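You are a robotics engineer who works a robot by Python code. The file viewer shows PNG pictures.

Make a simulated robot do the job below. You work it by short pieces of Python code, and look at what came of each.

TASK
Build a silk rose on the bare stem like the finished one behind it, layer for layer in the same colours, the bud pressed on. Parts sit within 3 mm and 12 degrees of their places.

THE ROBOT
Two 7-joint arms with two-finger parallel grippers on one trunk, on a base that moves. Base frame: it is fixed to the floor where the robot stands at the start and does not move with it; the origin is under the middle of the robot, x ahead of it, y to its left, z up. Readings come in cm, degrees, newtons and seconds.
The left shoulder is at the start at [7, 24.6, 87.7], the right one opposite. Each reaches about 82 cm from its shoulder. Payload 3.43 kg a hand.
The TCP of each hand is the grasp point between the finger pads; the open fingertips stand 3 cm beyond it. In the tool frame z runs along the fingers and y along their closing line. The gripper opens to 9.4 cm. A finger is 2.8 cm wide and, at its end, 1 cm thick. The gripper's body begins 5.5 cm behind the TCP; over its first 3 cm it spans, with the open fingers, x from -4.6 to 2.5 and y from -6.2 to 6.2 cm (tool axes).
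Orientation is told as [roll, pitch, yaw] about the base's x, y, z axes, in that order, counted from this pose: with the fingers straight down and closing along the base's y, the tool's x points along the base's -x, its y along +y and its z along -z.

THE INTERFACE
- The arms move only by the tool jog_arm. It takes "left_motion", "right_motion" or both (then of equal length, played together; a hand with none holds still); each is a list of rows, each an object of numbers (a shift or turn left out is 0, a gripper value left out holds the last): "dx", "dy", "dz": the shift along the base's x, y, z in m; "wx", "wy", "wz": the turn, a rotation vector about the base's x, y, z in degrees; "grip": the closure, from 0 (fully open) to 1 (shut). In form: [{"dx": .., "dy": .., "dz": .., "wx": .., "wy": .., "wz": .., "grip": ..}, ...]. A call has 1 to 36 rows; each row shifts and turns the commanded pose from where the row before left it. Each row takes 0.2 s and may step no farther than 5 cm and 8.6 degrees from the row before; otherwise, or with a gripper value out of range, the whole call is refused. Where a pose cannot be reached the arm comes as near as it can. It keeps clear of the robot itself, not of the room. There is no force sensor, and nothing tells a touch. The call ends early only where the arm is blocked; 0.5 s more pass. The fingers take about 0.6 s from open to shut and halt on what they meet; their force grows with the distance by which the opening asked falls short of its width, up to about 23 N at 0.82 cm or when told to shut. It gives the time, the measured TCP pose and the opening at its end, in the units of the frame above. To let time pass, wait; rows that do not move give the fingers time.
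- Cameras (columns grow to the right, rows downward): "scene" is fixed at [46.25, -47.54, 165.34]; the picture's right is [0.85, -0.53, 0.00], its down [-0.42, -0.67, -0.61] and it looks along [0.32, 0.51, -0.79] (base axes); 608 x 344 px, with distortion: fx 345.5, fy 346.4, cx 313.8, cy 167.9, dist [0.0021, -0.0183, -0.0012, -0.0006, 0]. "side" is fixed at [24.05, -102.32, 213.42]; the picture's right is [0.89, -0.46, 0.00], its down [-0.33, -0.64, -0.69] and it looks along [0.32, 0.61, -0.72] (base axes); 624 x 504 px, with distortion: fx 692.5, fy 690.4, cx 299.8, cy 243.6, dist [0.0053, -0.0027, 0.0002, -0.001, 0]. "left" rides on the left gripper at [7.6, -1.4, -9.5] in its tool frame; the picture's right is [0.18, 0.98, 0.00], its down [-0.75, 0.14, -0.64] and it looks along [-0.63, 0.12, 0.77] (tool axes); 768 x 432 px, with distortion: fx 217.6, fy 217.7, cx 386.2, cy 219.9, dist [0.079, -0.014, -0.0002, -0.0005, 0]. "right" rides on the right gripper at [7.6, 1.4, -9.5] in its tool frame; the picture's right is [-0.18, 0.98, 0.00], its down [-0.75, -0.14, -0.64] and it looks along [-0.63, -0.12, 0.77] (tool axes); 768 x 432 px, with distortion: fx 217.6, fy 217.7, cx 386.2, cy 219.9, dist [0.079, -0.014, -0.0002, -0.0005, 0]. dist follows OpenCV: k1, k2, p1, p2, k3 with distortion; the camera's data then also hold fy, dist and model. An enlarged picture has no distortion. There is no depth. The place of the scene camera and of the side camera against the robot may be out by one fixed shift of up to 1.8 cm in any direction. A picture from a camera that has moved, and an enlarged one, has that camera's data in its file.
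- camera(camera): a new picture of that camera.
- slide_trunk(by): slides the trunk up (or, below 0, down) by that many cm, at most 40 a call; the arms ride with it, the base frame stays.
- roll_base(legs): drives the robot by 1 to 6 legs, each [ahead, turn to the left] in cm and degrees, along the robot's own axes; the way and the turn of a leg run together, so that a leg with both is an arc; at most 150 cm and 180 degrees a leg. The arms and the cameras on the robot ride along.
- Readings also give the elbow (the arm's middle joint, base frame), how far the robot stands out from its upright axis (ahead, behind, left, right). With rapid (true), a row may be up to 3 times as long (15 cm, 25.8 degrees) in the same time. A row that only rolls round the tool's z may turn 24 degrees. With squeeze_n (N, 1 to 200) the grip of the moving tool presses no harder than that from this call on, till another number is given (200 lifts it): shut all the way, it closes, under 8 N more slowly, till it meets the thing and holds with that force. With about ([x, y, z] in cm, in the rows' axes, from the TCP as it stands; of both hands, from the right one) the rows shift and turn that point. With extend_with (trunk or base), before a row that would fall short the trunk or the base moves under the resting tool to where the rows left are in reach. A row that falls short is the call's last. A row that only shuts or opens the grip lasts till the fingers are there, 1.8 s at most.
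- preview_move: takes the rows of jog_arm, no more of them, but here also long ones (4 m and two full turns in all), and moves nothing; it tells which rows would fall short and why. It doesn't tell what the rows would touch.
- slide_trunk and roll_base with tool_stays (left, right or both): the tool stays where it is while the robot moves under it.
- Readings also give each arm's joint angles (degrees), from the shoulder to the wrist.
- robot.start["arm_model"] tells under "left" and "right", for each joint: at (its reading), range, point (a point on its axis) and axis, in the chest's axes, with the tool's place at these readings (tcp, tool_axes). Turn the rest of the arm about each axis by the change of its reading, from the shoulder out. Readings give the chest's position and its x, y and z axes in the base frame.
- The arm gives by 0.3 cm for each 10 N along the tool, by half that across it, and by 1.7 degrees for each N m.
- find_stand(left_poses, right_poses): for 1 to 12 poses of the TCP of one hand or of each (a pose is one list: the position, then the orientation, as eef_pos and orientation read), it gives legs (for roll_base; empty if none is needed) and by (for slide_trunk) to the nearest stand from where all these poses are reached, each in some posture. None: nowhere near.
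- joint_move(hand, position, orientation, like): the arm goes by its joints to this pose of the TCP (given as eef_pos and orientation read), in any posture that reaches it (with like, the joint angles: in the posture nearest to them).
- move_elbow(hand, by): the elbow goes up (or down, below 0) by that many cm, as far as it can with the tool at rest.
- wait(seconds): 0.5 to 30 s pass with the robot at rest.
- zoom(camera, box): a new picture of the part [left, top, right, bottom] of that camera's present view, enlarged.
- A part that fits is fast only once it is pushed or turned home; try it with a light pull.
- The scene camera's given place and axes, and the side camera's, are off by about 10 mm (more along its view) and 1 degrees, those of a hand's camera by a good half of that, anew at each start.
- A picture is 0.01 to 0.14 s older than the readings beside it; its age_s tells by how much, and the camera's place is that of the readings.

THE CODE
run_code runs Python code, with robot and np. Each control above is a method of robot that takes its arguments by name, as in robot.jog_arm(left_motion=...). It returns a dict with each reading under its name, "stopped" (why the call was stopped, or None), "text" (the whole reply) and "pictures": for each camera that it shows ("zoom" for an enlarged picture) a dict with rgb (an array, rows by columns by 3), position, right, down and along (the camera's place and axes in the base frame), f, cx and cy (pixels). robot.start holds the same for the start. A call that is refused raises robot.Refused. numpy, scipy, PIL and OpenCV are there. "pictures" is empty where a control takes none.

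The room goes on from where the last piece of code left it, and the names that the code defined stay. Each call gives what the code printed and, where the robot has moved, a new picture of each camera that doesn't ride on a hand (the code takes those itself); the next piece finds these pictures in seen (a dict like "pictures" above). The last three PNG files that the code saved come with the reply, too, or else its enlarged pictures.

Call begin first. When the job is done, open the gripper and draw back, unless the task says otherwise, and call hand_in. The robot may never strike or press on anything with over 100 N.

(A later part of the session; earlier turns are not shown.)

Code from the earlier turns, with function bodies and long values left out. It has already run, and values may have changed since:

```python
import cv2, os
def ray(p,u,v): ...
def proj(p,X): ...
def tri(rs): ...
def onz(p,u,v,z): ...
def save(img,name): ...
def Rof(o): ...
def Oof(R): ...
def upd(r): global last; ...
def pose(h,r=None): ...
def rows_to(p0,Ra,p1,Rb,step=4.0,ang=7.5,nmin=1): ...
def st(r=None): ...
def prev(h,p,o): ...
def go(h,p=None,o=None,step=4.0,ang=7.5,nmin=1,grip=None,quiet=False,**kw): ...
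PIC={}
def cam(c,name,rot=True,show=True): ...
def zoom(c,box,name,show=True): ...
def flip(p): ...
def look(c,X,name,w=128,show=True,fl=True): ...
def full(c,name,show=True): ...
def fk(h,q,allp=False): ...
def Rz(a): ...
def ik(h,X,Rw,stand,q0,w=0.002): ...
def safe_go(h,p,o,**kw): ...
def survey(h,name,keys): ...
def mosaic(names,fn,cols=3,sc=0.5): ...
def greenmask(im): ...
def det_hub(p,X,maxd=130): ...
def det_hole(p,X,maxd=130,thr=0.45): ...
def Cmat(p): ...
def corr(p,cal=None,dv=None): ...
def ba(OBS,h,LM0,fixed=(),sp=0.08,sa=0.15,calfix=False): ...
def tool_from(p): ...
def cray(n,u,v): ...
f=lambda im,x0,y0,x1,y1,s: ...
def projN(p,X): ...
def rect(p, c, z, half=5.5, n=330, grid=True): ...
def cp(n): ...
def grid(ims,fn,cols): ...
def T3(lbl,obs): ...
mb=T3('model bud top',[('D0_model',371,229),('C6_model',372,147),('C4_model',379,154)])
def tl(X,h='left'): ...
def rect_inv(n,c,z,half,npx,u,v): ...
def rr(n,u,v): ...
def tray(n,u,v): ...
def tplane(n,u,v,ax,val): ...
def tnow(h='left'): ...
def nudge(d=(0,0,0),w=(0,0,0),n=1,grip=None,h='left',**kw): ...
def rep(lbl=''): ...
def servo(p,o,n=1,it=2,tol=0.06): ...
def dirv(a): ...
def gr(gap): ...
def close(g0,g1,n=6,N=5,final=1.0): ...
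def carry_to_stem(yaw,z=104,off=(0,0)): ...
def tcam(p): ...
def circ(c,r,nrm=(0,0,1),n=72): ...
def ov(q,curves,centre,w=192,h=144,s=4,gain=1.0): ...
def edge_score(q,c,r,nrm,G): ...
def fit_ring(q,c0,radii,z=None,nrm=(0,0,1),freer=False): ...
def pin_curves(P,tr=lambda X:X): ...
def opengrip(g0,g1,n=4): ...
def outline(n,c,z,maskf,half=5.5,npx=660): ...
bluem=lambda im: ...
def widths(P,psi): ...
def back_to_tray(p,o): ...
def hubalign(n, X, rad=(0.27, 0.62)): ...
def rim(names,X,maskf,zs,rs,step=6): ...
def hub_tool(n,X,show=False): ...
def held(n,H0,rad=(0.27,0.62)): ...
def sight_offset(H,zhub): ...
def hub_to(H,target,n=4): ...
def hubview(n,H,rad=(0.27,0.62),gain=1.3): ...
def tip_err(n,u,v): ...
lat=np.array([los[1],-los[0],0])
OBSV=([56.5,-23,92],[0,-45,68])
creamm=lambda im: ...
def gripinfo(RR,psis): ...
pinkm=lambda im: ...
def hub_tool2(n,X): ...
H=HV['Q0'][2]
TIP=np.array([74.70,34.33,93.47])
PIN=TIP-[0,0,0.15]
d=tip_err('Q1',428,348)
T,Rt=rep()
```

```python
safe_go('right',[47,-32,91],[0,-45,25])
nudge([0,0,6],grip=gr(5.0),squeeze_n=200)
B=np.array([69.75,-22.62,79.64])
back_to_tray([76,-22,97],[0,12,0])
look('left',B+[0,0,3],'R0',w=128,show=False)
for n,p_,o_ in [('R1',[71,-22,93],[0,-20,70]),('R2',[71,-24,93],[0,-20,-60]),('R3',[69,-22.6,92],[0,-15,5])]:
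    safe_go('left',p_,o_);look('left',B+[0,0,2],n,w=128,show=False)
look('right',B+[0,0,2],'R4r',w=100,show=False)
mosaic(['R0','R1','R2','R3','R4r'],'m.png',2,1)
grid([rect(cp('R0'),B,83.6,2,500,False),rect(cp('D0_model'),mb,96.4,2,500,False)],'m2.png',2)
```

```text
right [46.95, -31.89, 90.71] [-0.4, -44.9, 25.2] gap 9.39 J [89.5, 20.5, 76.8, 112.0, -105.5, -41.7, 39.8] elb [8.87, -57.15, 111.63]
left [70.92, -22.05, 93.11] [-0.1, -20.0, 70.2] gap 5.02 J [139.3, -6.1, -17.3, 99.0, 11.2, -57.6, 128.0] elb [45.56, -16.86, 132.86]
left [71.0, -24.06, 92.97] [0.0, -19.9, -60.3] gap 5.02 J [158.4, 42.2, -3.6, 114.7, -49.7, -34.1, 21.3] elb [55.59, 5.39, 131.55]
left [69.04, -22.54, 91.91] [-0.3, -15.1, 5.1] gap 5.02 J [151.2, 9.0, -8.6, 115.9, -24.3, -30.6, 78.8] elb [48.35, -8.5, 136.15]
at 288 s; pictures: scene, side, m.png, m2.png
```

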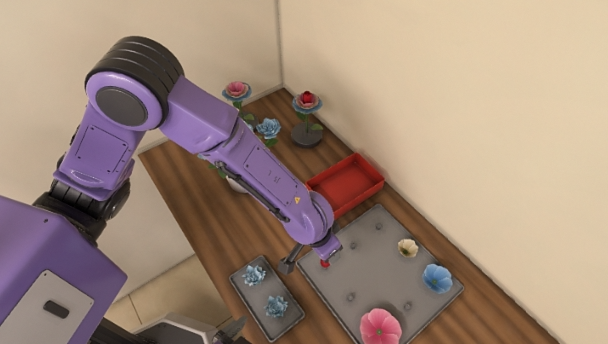

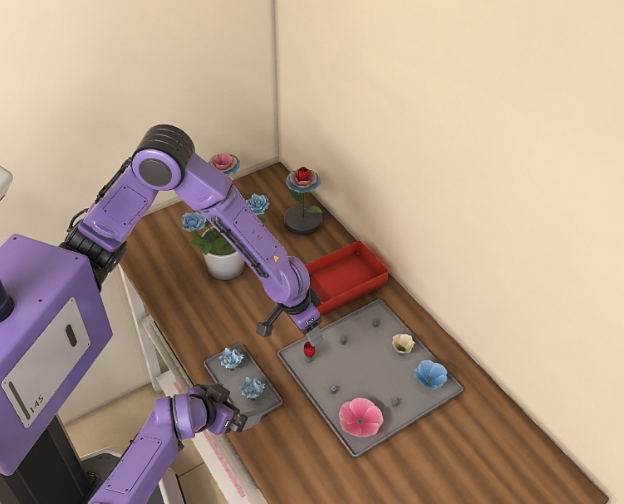

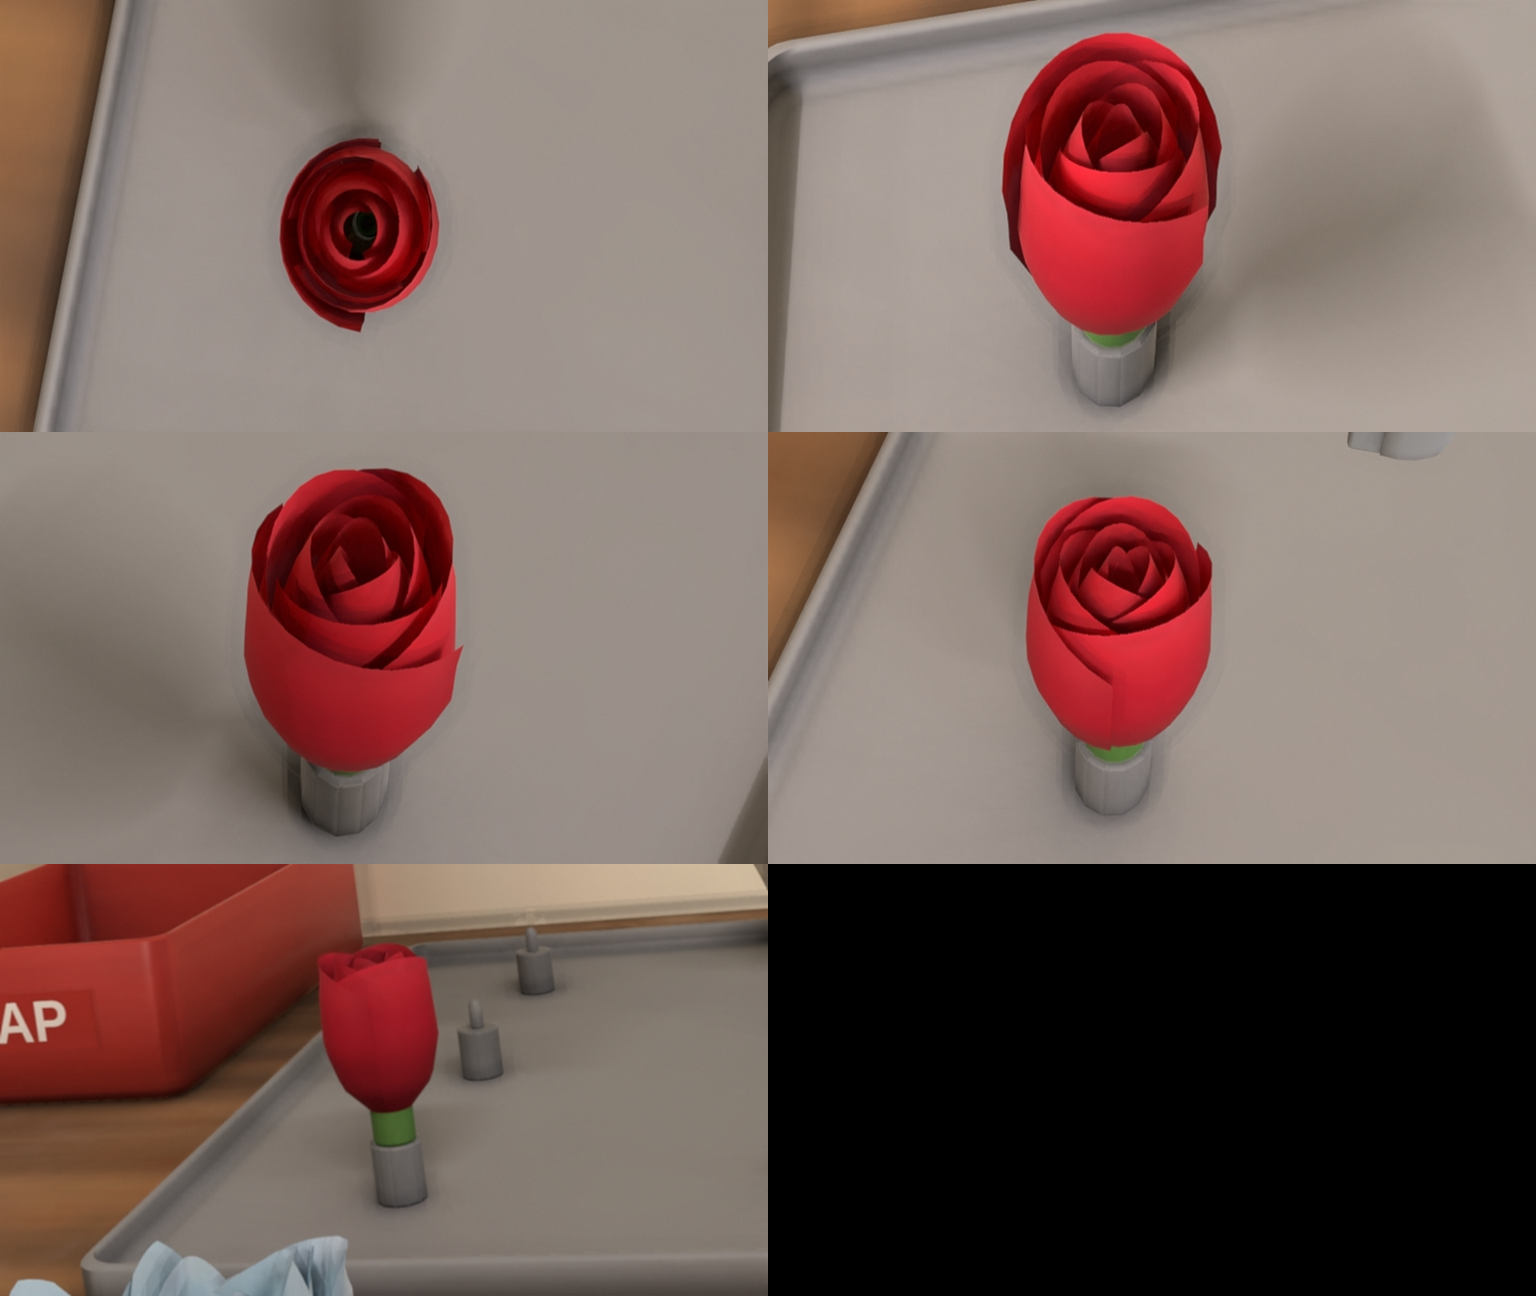

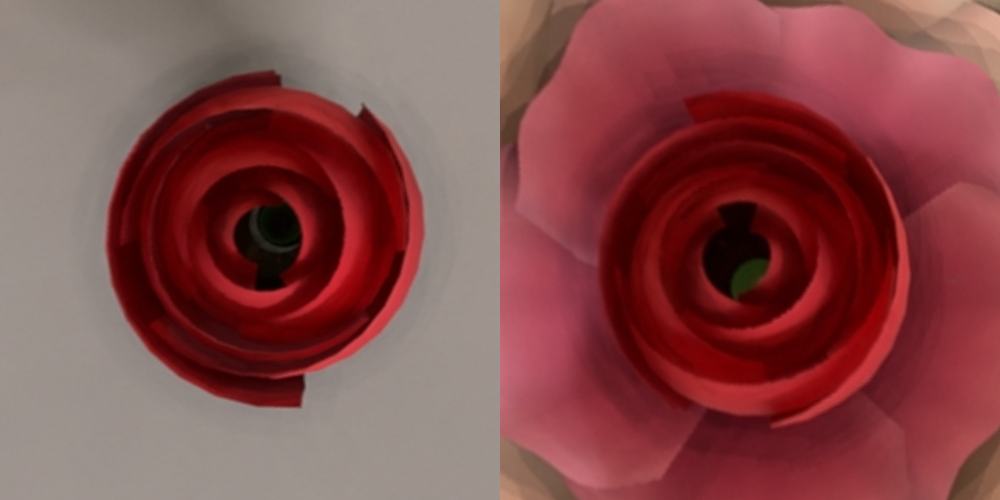

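```python
Bp=T3('peg base',[('R1',346,371),('R2',345,367),('R3',345,352)])
Bt=T3('bud top',[('R0',360,230),('R1',344,118),('R2',358,115),('R3',353,123)])
safe_go('left',[71,-22.6,95],[0,0,-40])
safe_go('left',[70,-22.6,93],[0,0,-110])
YAW=-170
safe_go('left',[69.8,-22.6,90],[0,0,YAW])
servo([69.8,-22.62,88.2],[0,0,YAW],n=3,it=1)
look('left',B+[0,0,2],'S0',w=150);look('right',B+[0,0,3],'S0r',w=128);st()
```

```text
peg base [ 69.73 -22.67  78.25] [0.04, 0.09, 0.07]
bud top [ 69.75 -22.67  84.22] [0.18, 0.08, 0.06, 0.12]
left [70.87, -22.63, 94.97] [0.3, 0.0, -39.6] gap 5.02 J [152.2, 34.7, 1.5, 102.9, -24.1, -61.8, 38.1] elb [55.61, 0.57, 132.45]
left [69.99, -22.58, 92.96] [0.0, 0.2, -110.3] gap 5.02 J [147.5, 50.7, 13.9, 104.8, -41.3, -71.5, -17.0] elb [59.19, 5.27, 126.97]
left [69.88, -22.62, 90.06] [0.0, -0.2, -169.9] gap 5.02 J [137.0, 60.0, 25.8, 104.4, -50.8, -77.0, -70.1] elb [61.12, 6.68, 122.18]
servo TCP [ 69.68 -22.57  88.28] ori [   0.18    0.05 -170.21] eef [69.93, -22.58, 88.22] gap 5.02 t 296.3
left [69.93, -22.58, 88.22] [0.2, 0.1, -170.1] gap 5.02 J [134.5, 59.8, 25.5, 104.5, -53.6, -73.6, -70.9] elb [61.02, 6.51, 121.99]
right [47.04, -31.83, 90.84] [-0.2, -44.9, 25.4] gap 9.39 J [89.3, 20.5, 76.6, 111.9, -105.6, -41.7, 39.7] elb [8.65, -57.33, 112.04]
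t 296.3 base [10.66, -9.69, -49.9] out [53.9, 27.2, 56.8, 38.2] chest [10.78, -9.75, 112.71] stopped None
at 296 s; pictures: scene, side, S0.png, S0r.png
```

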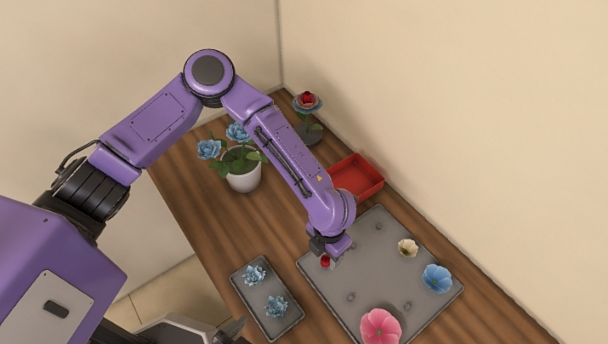

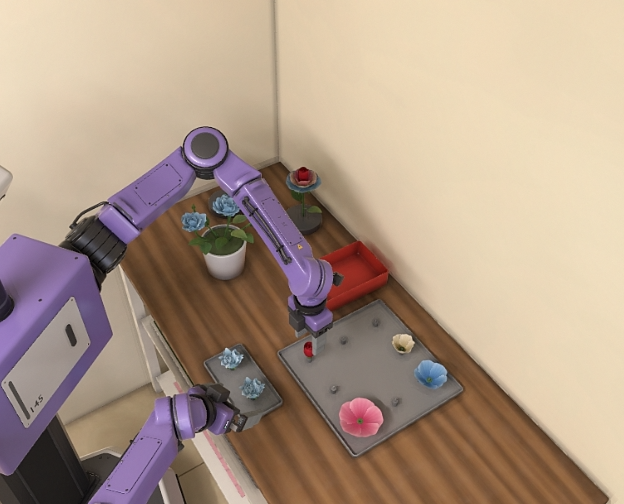

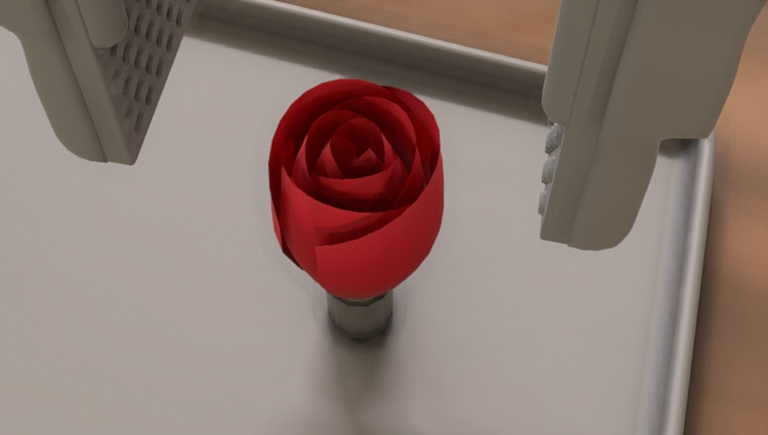

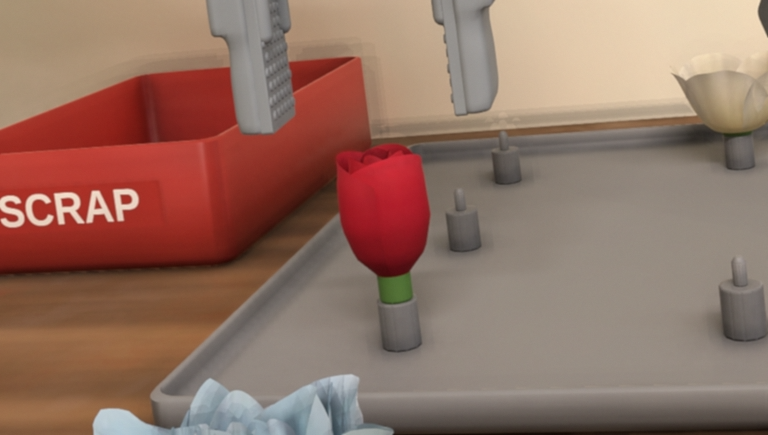

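```python
r=upd(robot.move_elbow(hand='left',by=6));print(r['left_elbow'],r['left_joint angles'])
def pegview(n):
    look('left',B,n,show=False);q=cp(n);T,Rt=tool_from(PIC[n])
    c=np.array([B[0],B[1],78.27])
    return ov(q,[(circ(c,0.6,n=36),(255,255,0)),(circ(c+[0,0,1.37],0.6,n=36),(0,255,255))],c+[0,0,0.7],gain=1.4)
B=np.array([69.74,-22.66,79.64])
servo([B[0],B[1],87.4],[0,0,YAW],n=3,it=1)
save(pegview('S1'),'m.png')
```

```text
[59.17, 1.69, 127.88] [142.5, 43.9, 8.4, 104.5, -41.0, -57.6, -83.5]
servo TCP [ 69.86 -22.51  87.37] ori [   0.27    0.13 -170.29] eef [70.03, -22.59, 87.32] gap 5.02 t 298.8
at 299 s; pictures: scene, side, m.png
```

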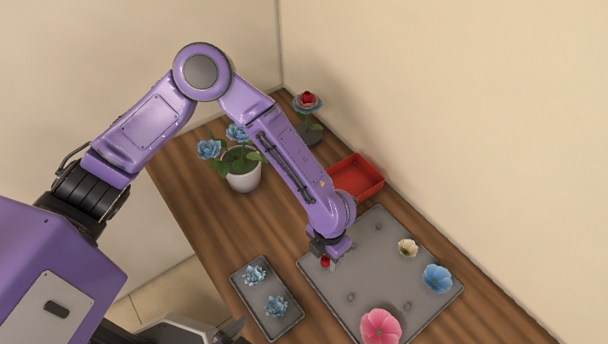

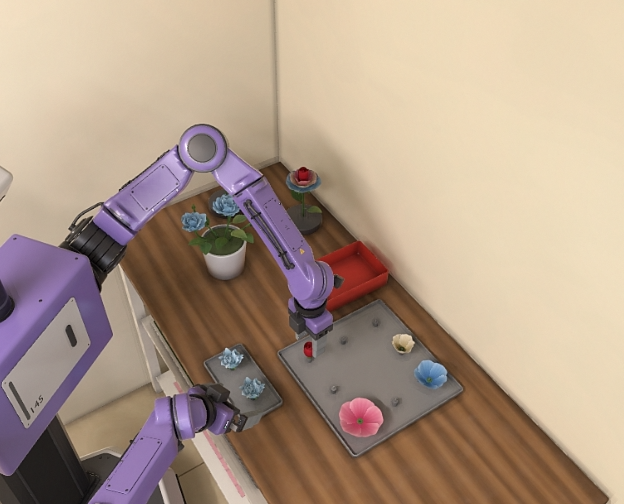

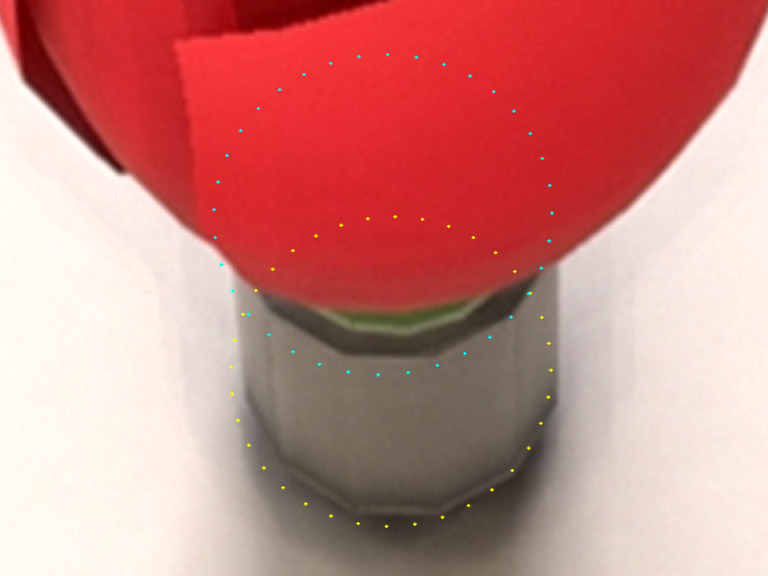

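```python
def shift_est(n,X,du,dv,s=4):
    q=cp(n);P=onz(q,*(proj(q,X)+np.array([du,dv])/s),X[2]);T,Rt=tool_from(PIC[n]);h=Rt.T@(P-T);print('world',P,'tool',h);return h
h=shift_est('S1',B,11,-14)
T,Rt=tnow();nudge(Rt@np.array([h[0]+0.05,h[1],0])+[0,0,85.5-T[2]],n=5);rep()
save(pegview('S2'),'m.png');look('left',B+[0,0,2],'S2z',w=150);look('right',B+[0,0,3],'S2r',w=100)
```

```text
world [ 69.68 -22.64  79.64] tool [-0.22  0.07  7.73]
 TCP [ 69.71 -22.71  85.46] ori [   0.19    0.05 -170.3 ] eef [69.89, -22.61, 85.58] gap 5.02 t 300.3
at 300 s; pictures: scene, side, m.png, S2z.png, S2r.png
```

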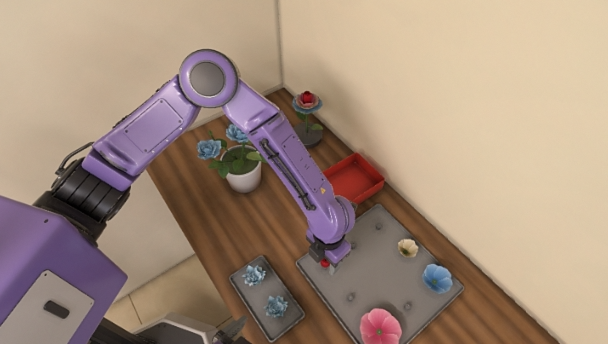

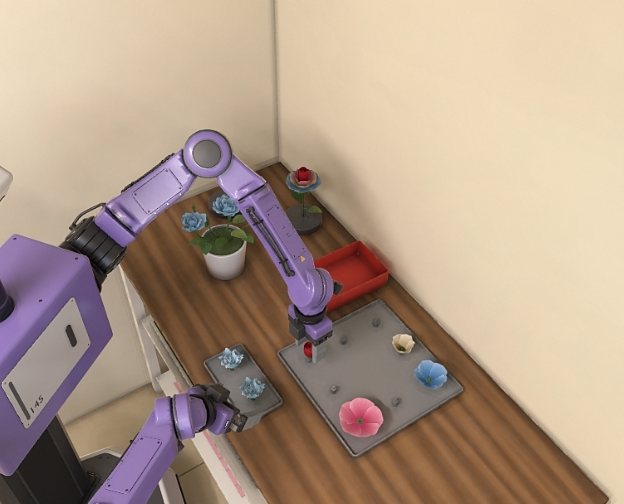

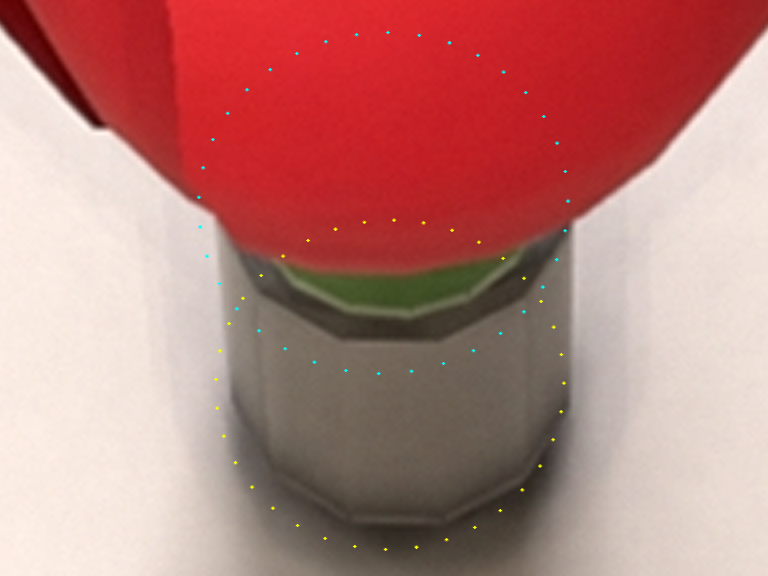

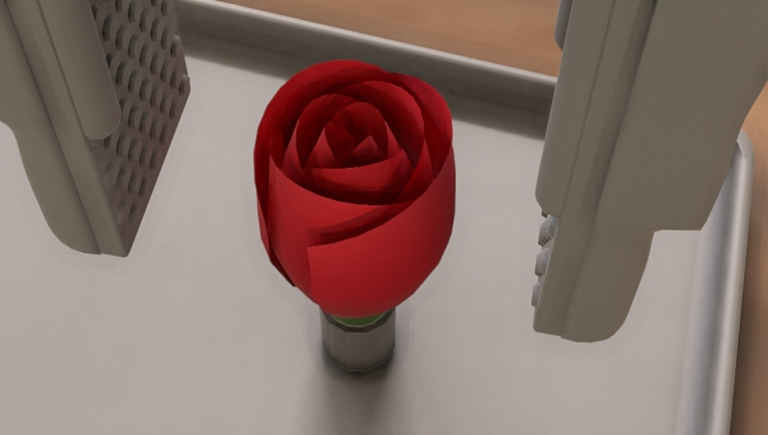

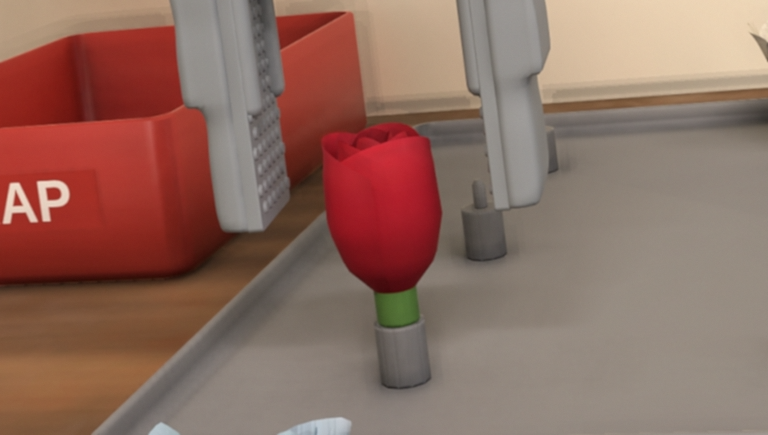

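```python
h=shift_est('S2',B,11,-26)
close(4.0,2.2,6,5)
a=pegview('S3');rep()
r=upd(robot.jog_arm(left_motion=[dict(dx=0,grip=1.0),dict(dx=0),dict(dx=0)],squeeze_n=15));print(r['left_finger_gap'])
b=pegview('S4');rep()
save(np.hstack([a,b]),'m.png');look('left',B+[0,0,2],'S4z',w=150);look('right',B+[0,0,3],'S4r',w=100)
```

```text
world [ 69.64 -22.66  79.64] tool [-0.07 -0.08  5.82]
gap 2.59 None
 TCP [ 69.87 -22.72  85.52] ori [   0.11    0.04 -170.27] eef [69.88, -22.61, 85.59] gap 2.59 t 302.8
2.54
 TCP [ 69.87 -22.71  85.53] ori [   0.09    0.   -170.27] eef [69.89, -22.6, 85.59] gap 2.54 t 303.5
at 304 s; pictures: scene, side, m.png, S4z.png, S4r.png
```

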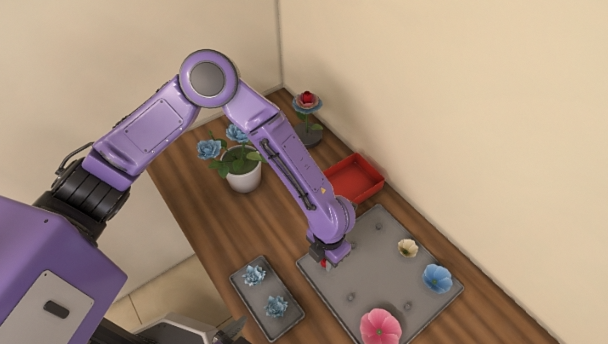

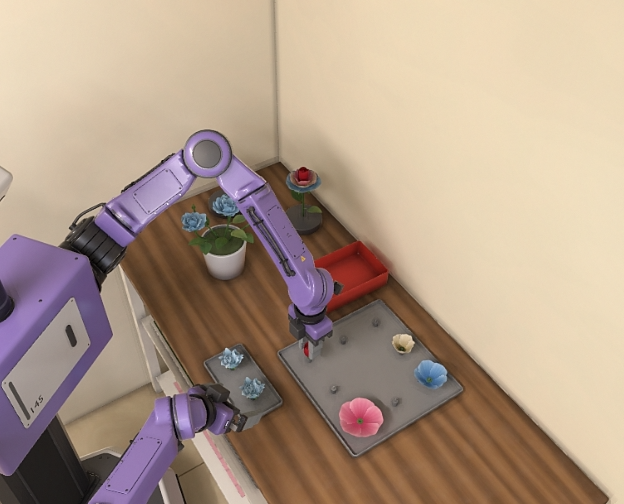

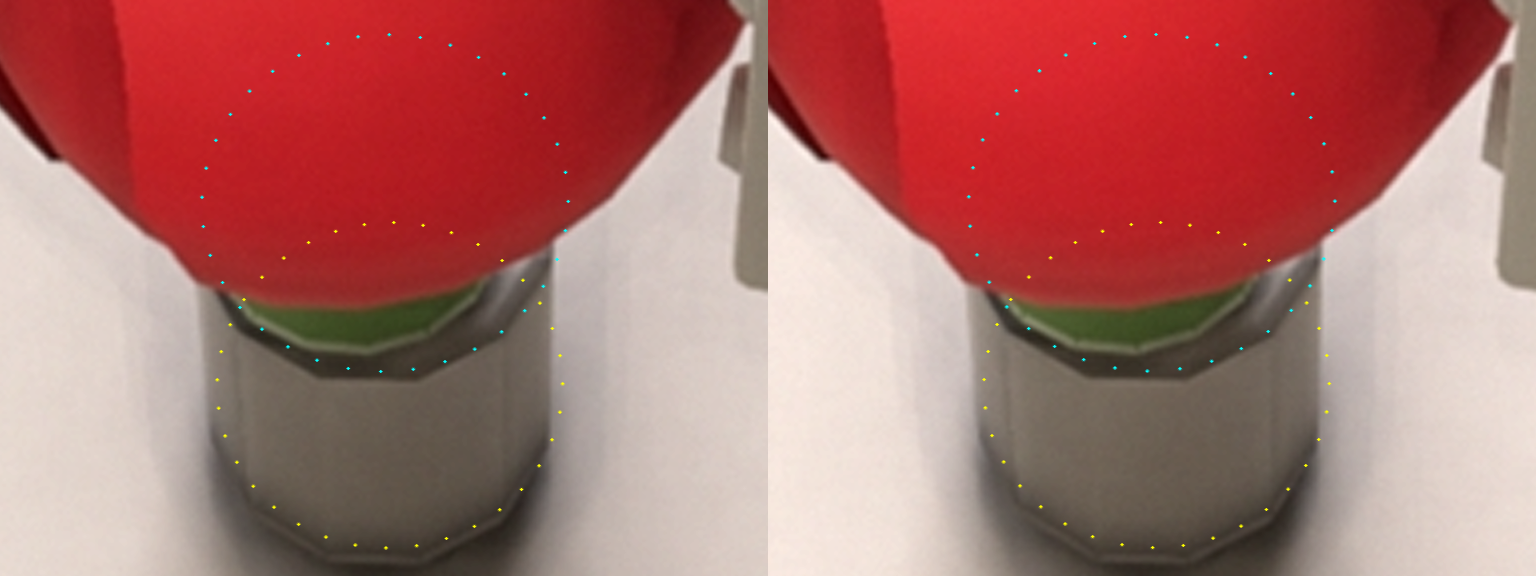

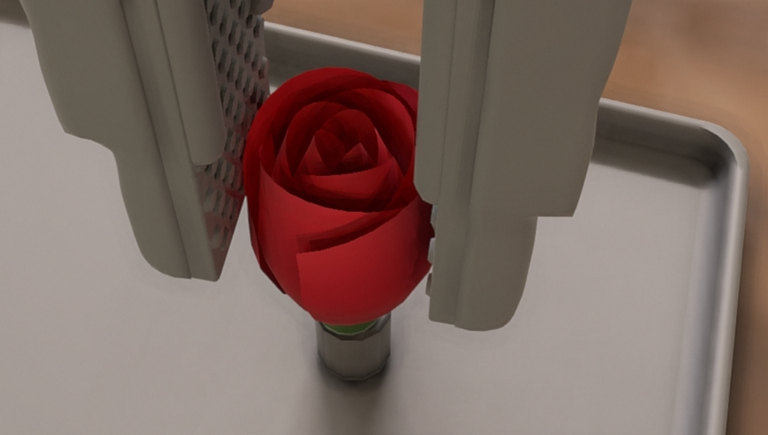

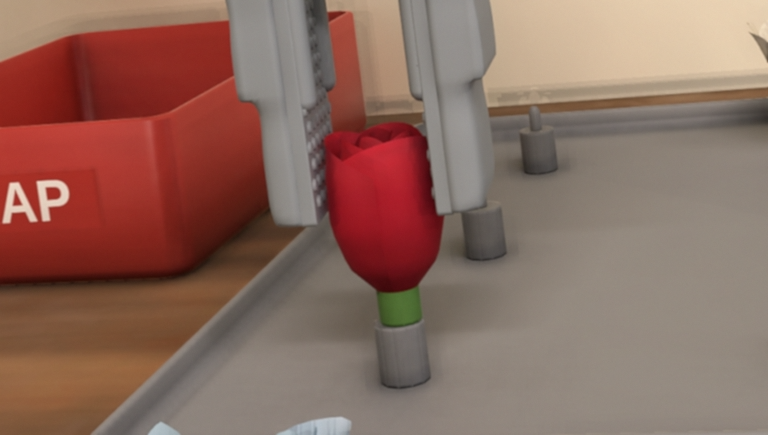

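```python
nudge([0,0,1.6],n=8);nudge([0,0,5],n=4);rep()
NK=np.array([-0.08,0,5.9])
def neckview(n,extra=True):
    T,Rt=tnow();look('left',T+Rt@NK,n,show=False);q=tcam(PIC[n]);tr=lambda X:(X-T)@Rt
    return ov(q,[(circ(NK,0.48,n=48),(255,255,255)),(tr(circ(PIN,0.2,n=24)),(0,255,255)),(tr(circ(TIP,0.09,n=16)),(255,255,0))],NK+[0,0,0.8],w=192,h=162,s=4,gain=1.4)
a=neckview('S5');save(a,'m2.png')
safe_go('left',[69,-23,92.5],[0,0,-160],step=2,ang=6);look('right',tl([0,0,4]),'S6r',w=80,show=False)
safe_go('left',[69,-23,92.5],[0,0,-70],step=2,ang=6);look('right',tl([0,0,4]),'S7r',w=80,show=False)
safe_go('left',[69,-23,92.5],[0,0,20],step=2,ang=6);look('right',tl([0,0,4]),'S8r',w=80,show=False)
mosaic(['S6r','S7r','S8r'],'m.png',2,1)
```

```text
TCP [ 69.69 -22.8   92.1 ] ori [   0.14   -0.02 -170.14] eef [69.69, -22.78, 92.16] gap 2.54 t 306.9
left [69.11, -22.92, 92.54] [-0.4, 0.1, -159.9] gap 2.54 J [149.6, 39.7, 5.8, 105.9, -32.8, -61.4, -74.7] elb [56.93, 2.14, 130.71]
left [68.97, -23.11, 92.24] [0.1, -0.2, -70.2] gap 2.54 J [149.1, 18.0, -7.7, 106.4, -4.7, -47.6, -10.6] elb [51.93, -5.8, 134.66]
left [68.98, -22.99, 92.81] [-0.1, 0.2, 20.2] gap 2.54 J [145.5, -0.3, -19.0, 106.7, 29.5, -48.4, 54.6] elb [46.86, -13.15, 135.17]
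at 315 s; pictures: scene, side, m2.png, m.png
```

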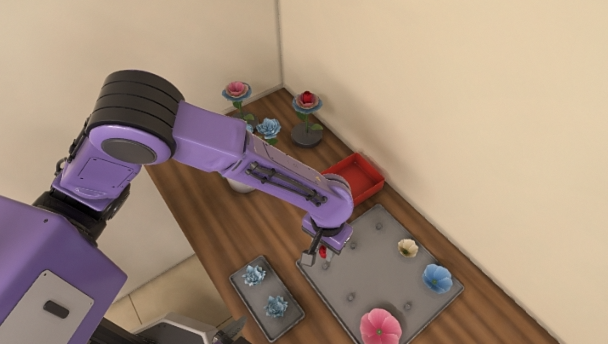

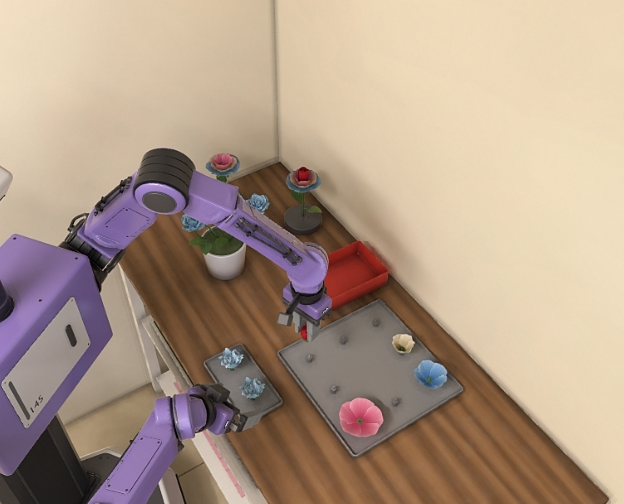

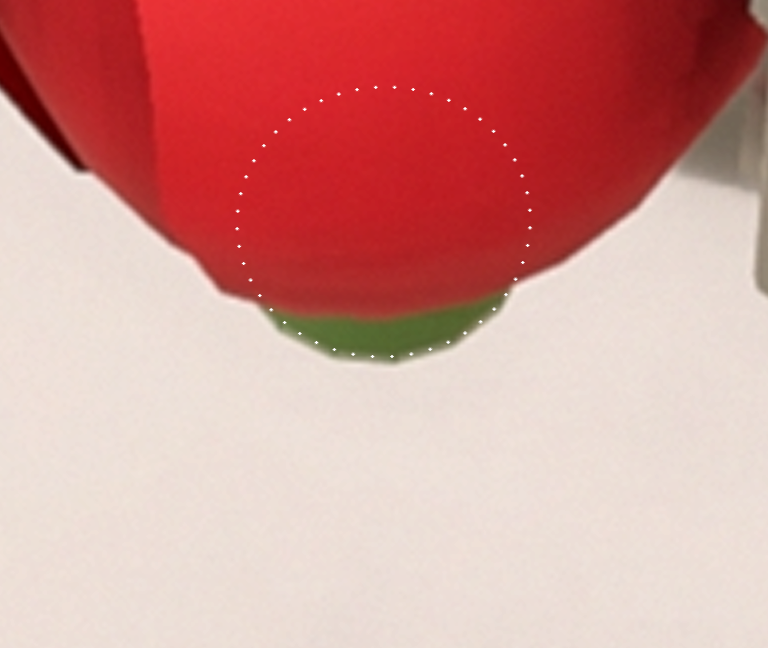

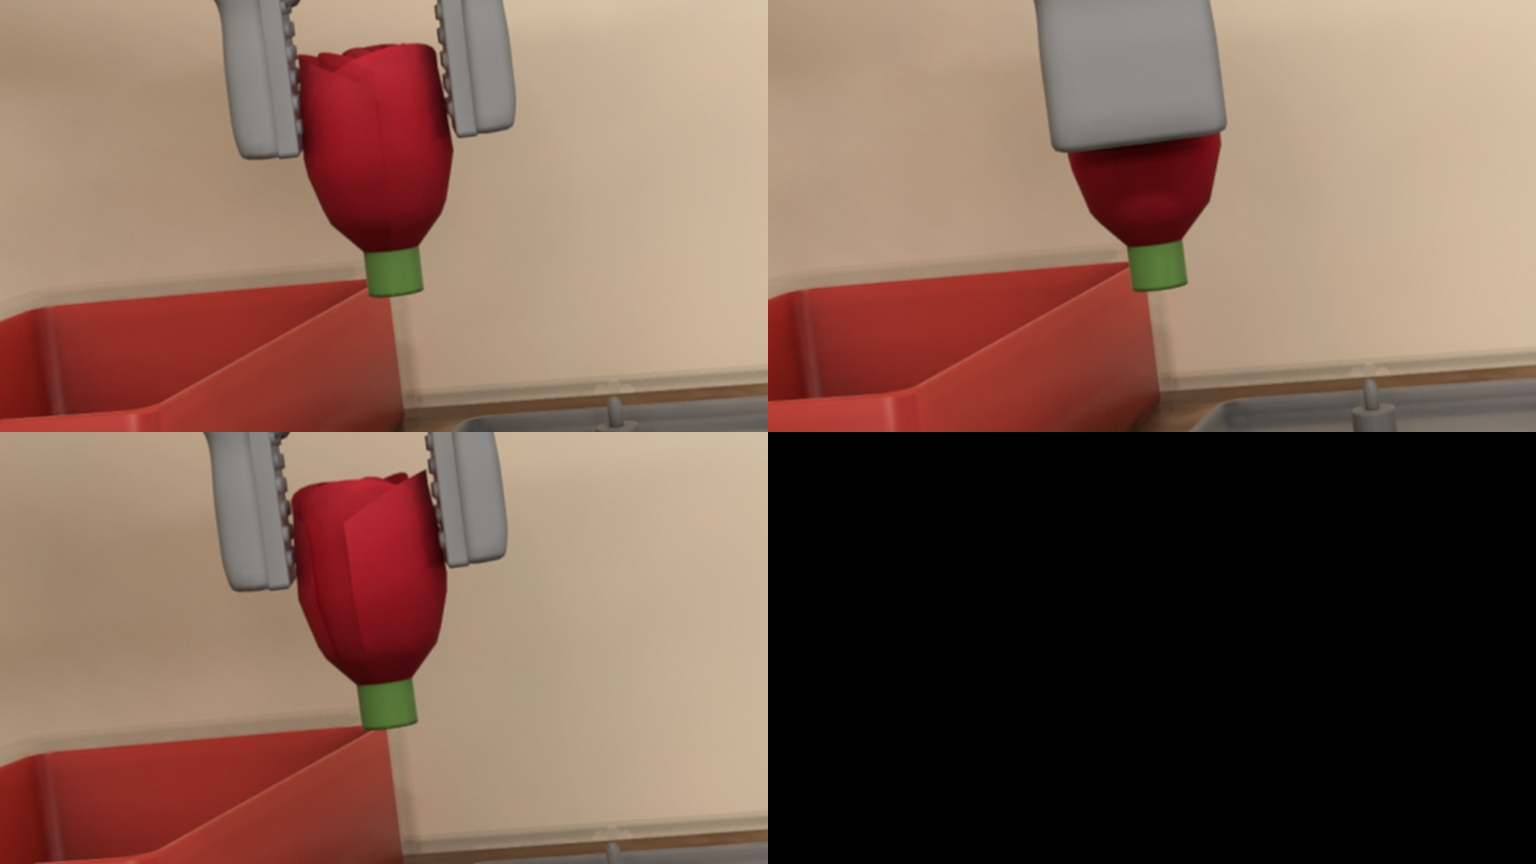

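```python
NK=np.array([-0.08,0.01,5.9])
safe_go('left',[74,-22,101],[0,0,5],step=2.5,quiet=True)
YAW=10
off=-(Rof([0,0,YAW])@NK)[:2]
carry_to_stem(YAW,106,off)
safe_go('right',*OBSV)
T,Rt=rep();print(T+Rt@NK)
look('left',TIP,'T0z',w=230);look('right',PIN+[0,0,2],'T0r',w=64)
```

```text
right [56.45, -23.13, 92.03] [0.3, -44.9, 67.7] gap 9.39 J [79.8, -9.7, 90.5, 65.1, -46.5, -67.2, -35.8] elb [20.07, -47.15, 107.48]
 TCP [ 74.46  34.32 106.06] ori [ 0.08  0.08 10.12] eef [74.55, 34.22, 105.99] gap 2.54 t 327.5
[ 74.52  34.35 100.16]
at 327 s; pictures: scene, side, T0z.png, T0r.png
```

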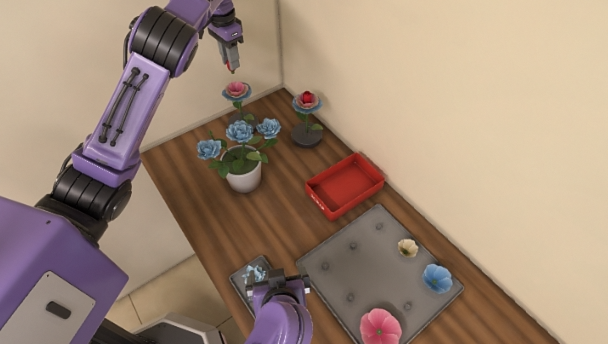

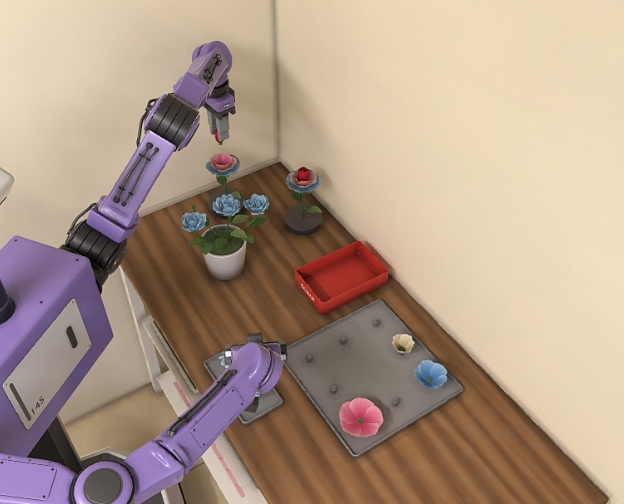

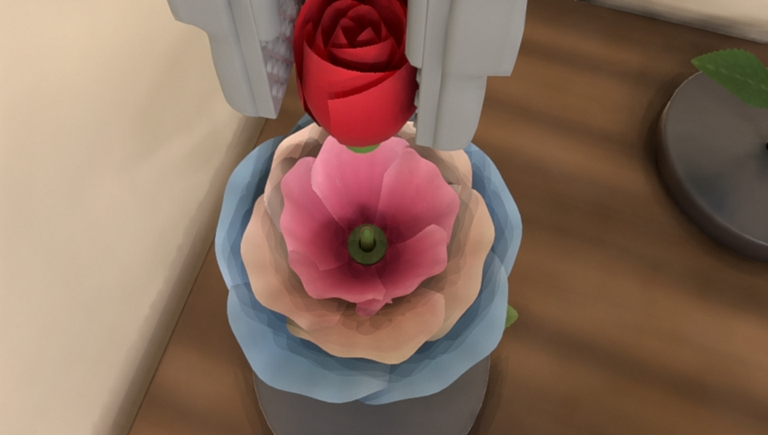

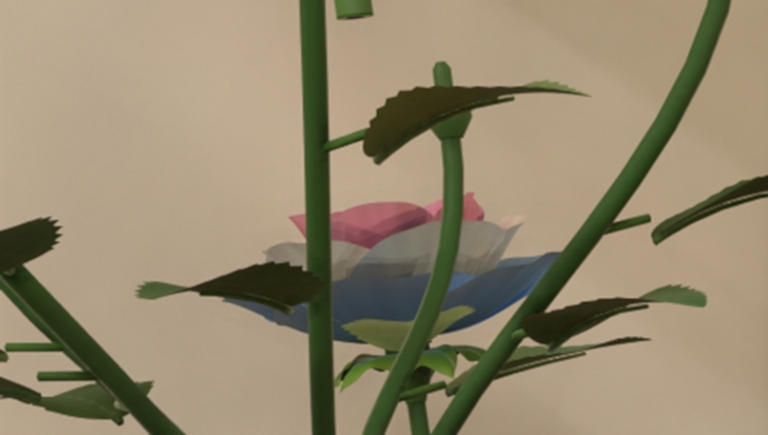

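```python
TIP=np.array([74.72,34.33,93.47]);PIN=TIP-[0,0,0.15]
hub_to(NK,[TIP[0],TIP[1],95.4],8)
a=neckview('T1');save(a,'m.png')
p=look('right',PIN+[0,0,1],'T1r',w=64,show=False)
save(cv2.resize(p['rgb'][100:432,270:530],None,fx=3,fy=3,interpolation=cv2.INTER_CUBIC),'m2.png')
```

```text
hub [74.89 34.44 95.36] eef-based [74.92 34.29 95.58] ori [-0.3  -0.26 10.  ]
at 330 s; pictures: scene, side, m.png, m2.png
```

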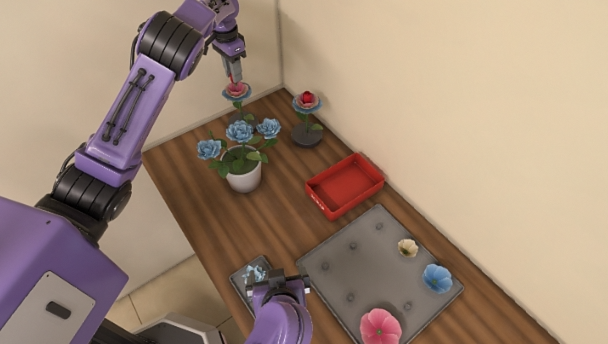

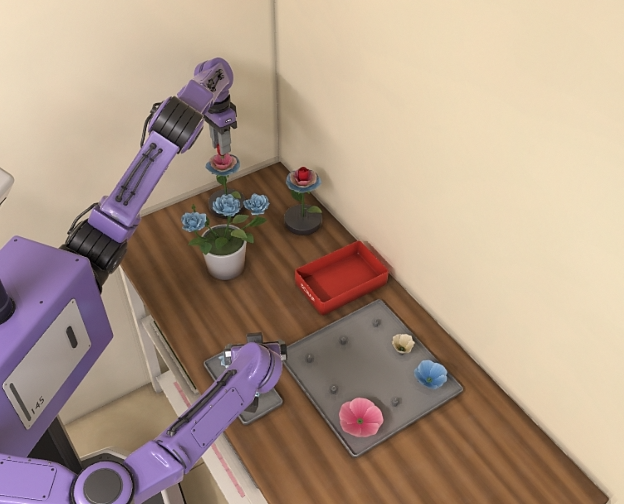

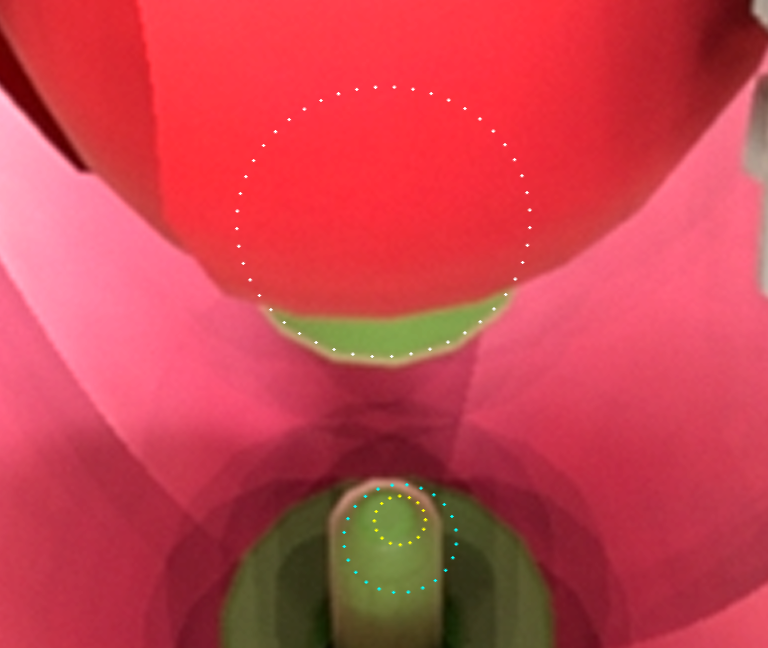

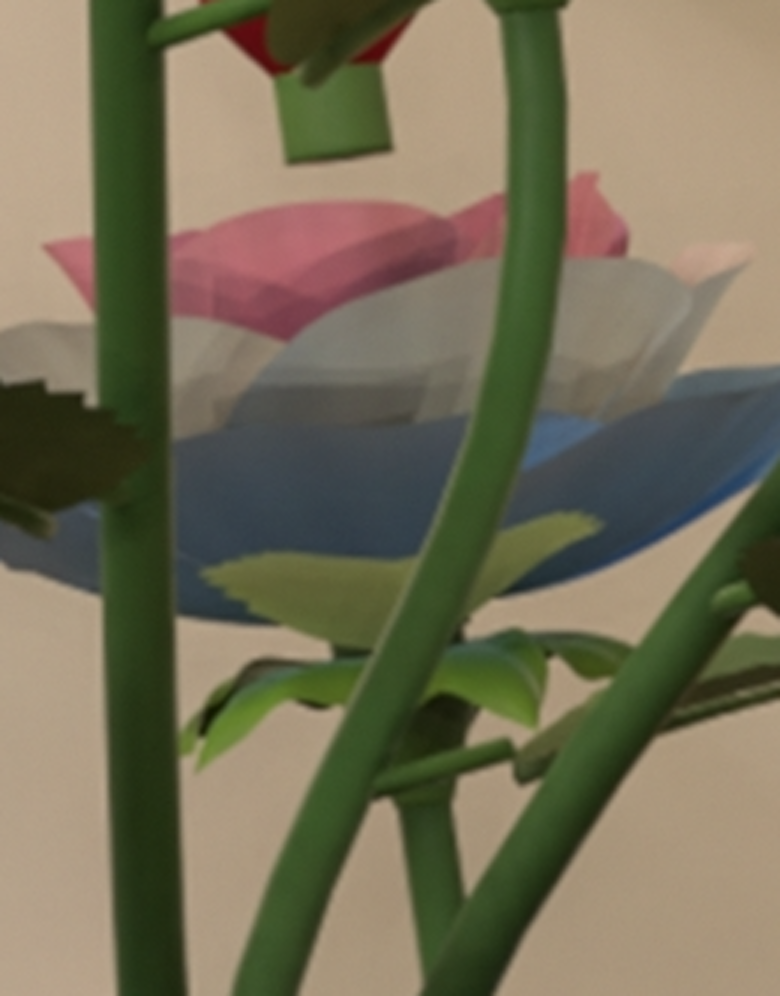

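```python
def shift(imA,imB,box,m=45):
    x0,y0,x1,y1=box;t=imA[y0:y1,x0:x1];X0,Y0=max(x0-m,0),max(y0-m,0);s=imB[Y0:y1+m,X0:x1+m]
    R=cv2.matchTemplate(s,t,cv2.TM_CCOEFF_NORMED);j,i=np.unravel_index(R.argmax(),R.shape)
    sub=lambda a,b,c:0.5*(a-c)/(a-2*b+c)
    di=sub(*R[j,i-1:i+2]) if 0<i<R.shape[1]-1 else 0;dj=sub(*R[j-1:j+2,i]) if 0<j<R.shape[0]-1 else 0
    return np.array([X0+i+di-x0,Y0+j+dj-y0]),round(float(R.max()),2)
print(shift(PIC['O0r']['rgb'],PIC['T1r']['rgb'],(405,368,425,405)),shift(PIC['O0r']['rgb'],PIC['T1r']['rgb'],(333,322,375,358)))
q=cp('T1');x0,y0=(proj(tcam(PIC['T1']),NK+[0,0,0.8])-[96,81]).astype(int)
T,Rt=tool_from(PIC['T1']);nk=T+Rt@NK
P=onz(q,x0+386/4,y0+514/4,nk[2]-2.15);d=P-nk;print(d,d@lat)
nudge([d[0],d[1],-1.8],n=8);T,Rt=rep();print(T+Rt@NK)
def neckview2(n,gap):
    T,Rt=tnow();look('left',T+Rt@NK,n,show=False);q=tcam(PIC[n]);dn=Rt.T@np.array([0,0,-1.])
    hb=NK+dn*(gap+1.3)
    return ov(q,[(circ(NK,0.49,n=48),(255,255,255)),(circ(hb,0.62,n=48),(255,255,0)),(circ(hb,0.2,n=24),(0,255,255))],NK+[0,0,0.8],w=192,h=162,s=4,gain=1.6)
save(neckview2('T2',0.35),'m.png')
p=look('right',PIN+[0,0,1],'T2r',w=64)
print('rose',shift(PIC['T1r']['rgb'],p['rgb'],(333,300,430,400)))
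```

```text
(array([-2.97, -4.37]), 0.99) (array([-2.44, -3.95]), 0.99)
[-0.06 -0.01 -2.15] -0.0511350849275745
 TCP [74.62 34.34 99.32] ori [-0.25 -0.13 10.05] eef [74.83, 34.36, 99.28] gap 2.54 t 331.6
[74.72 34.34 93.42]
rose (array([0.19, 0.11]), 1.0)
at 332 s; pictures: scene, side, m.png, T2r.png
```

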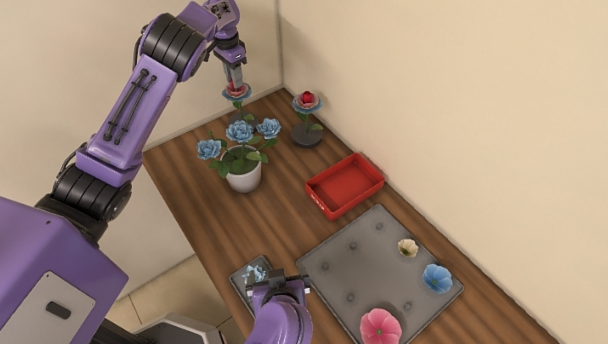

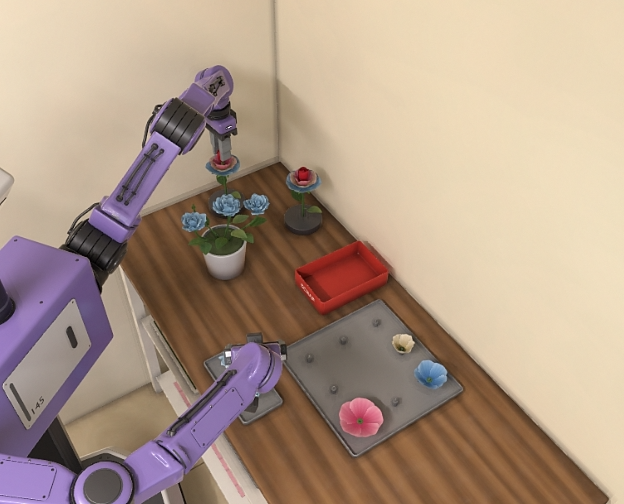

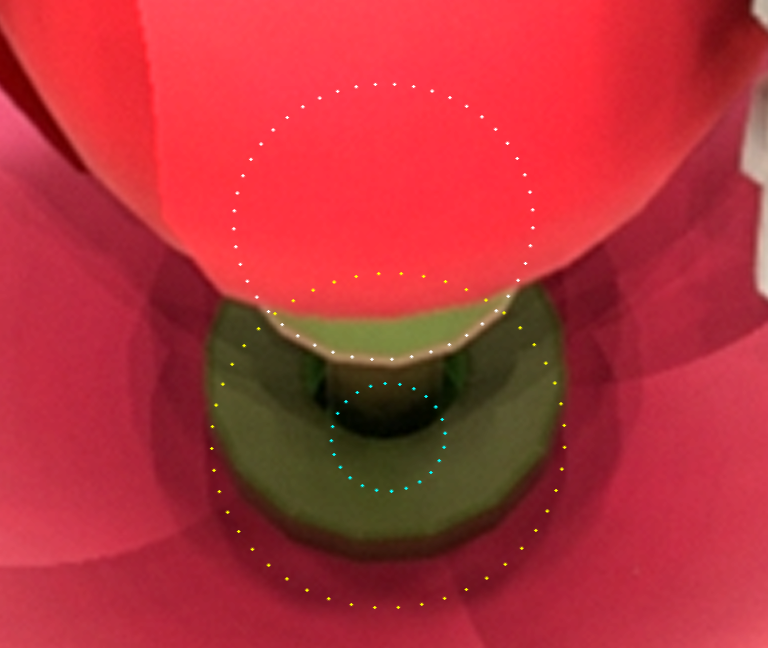

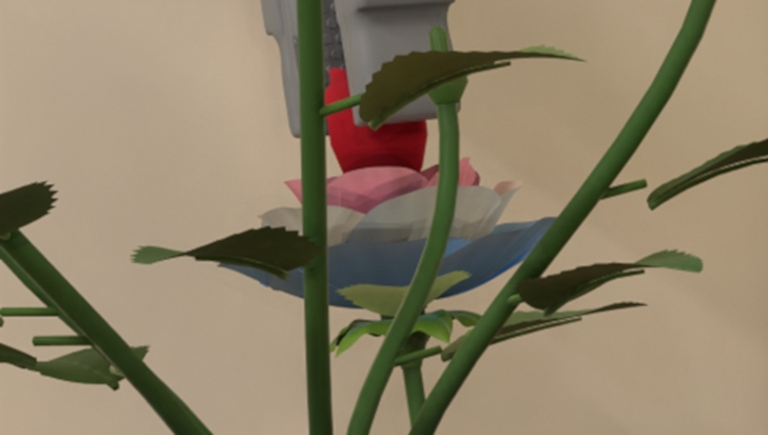

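```python
A_,B_=PIC['T1r']['rgb'],PIC['T2r']['rgb']
print('bud left edge/finger',shift(B_,A_,(280,100,300,142),m=90),shift(B_,A_,(345,5,400,45),m=90))
z=lambda im:cv2.resize(im[0:300,260:500],None,fx=3,fy=3,interpolation=cv2.INTER_CUBIC)
save(np.hstack([z(A_),z(B_)]),'m.png')
```

```text
bud left edge/finger (array([ -7.35, -73.18]), 0.98) (array([-18.78,  90.  ]), 0.7)
at 332 s; pictures: m.png
```

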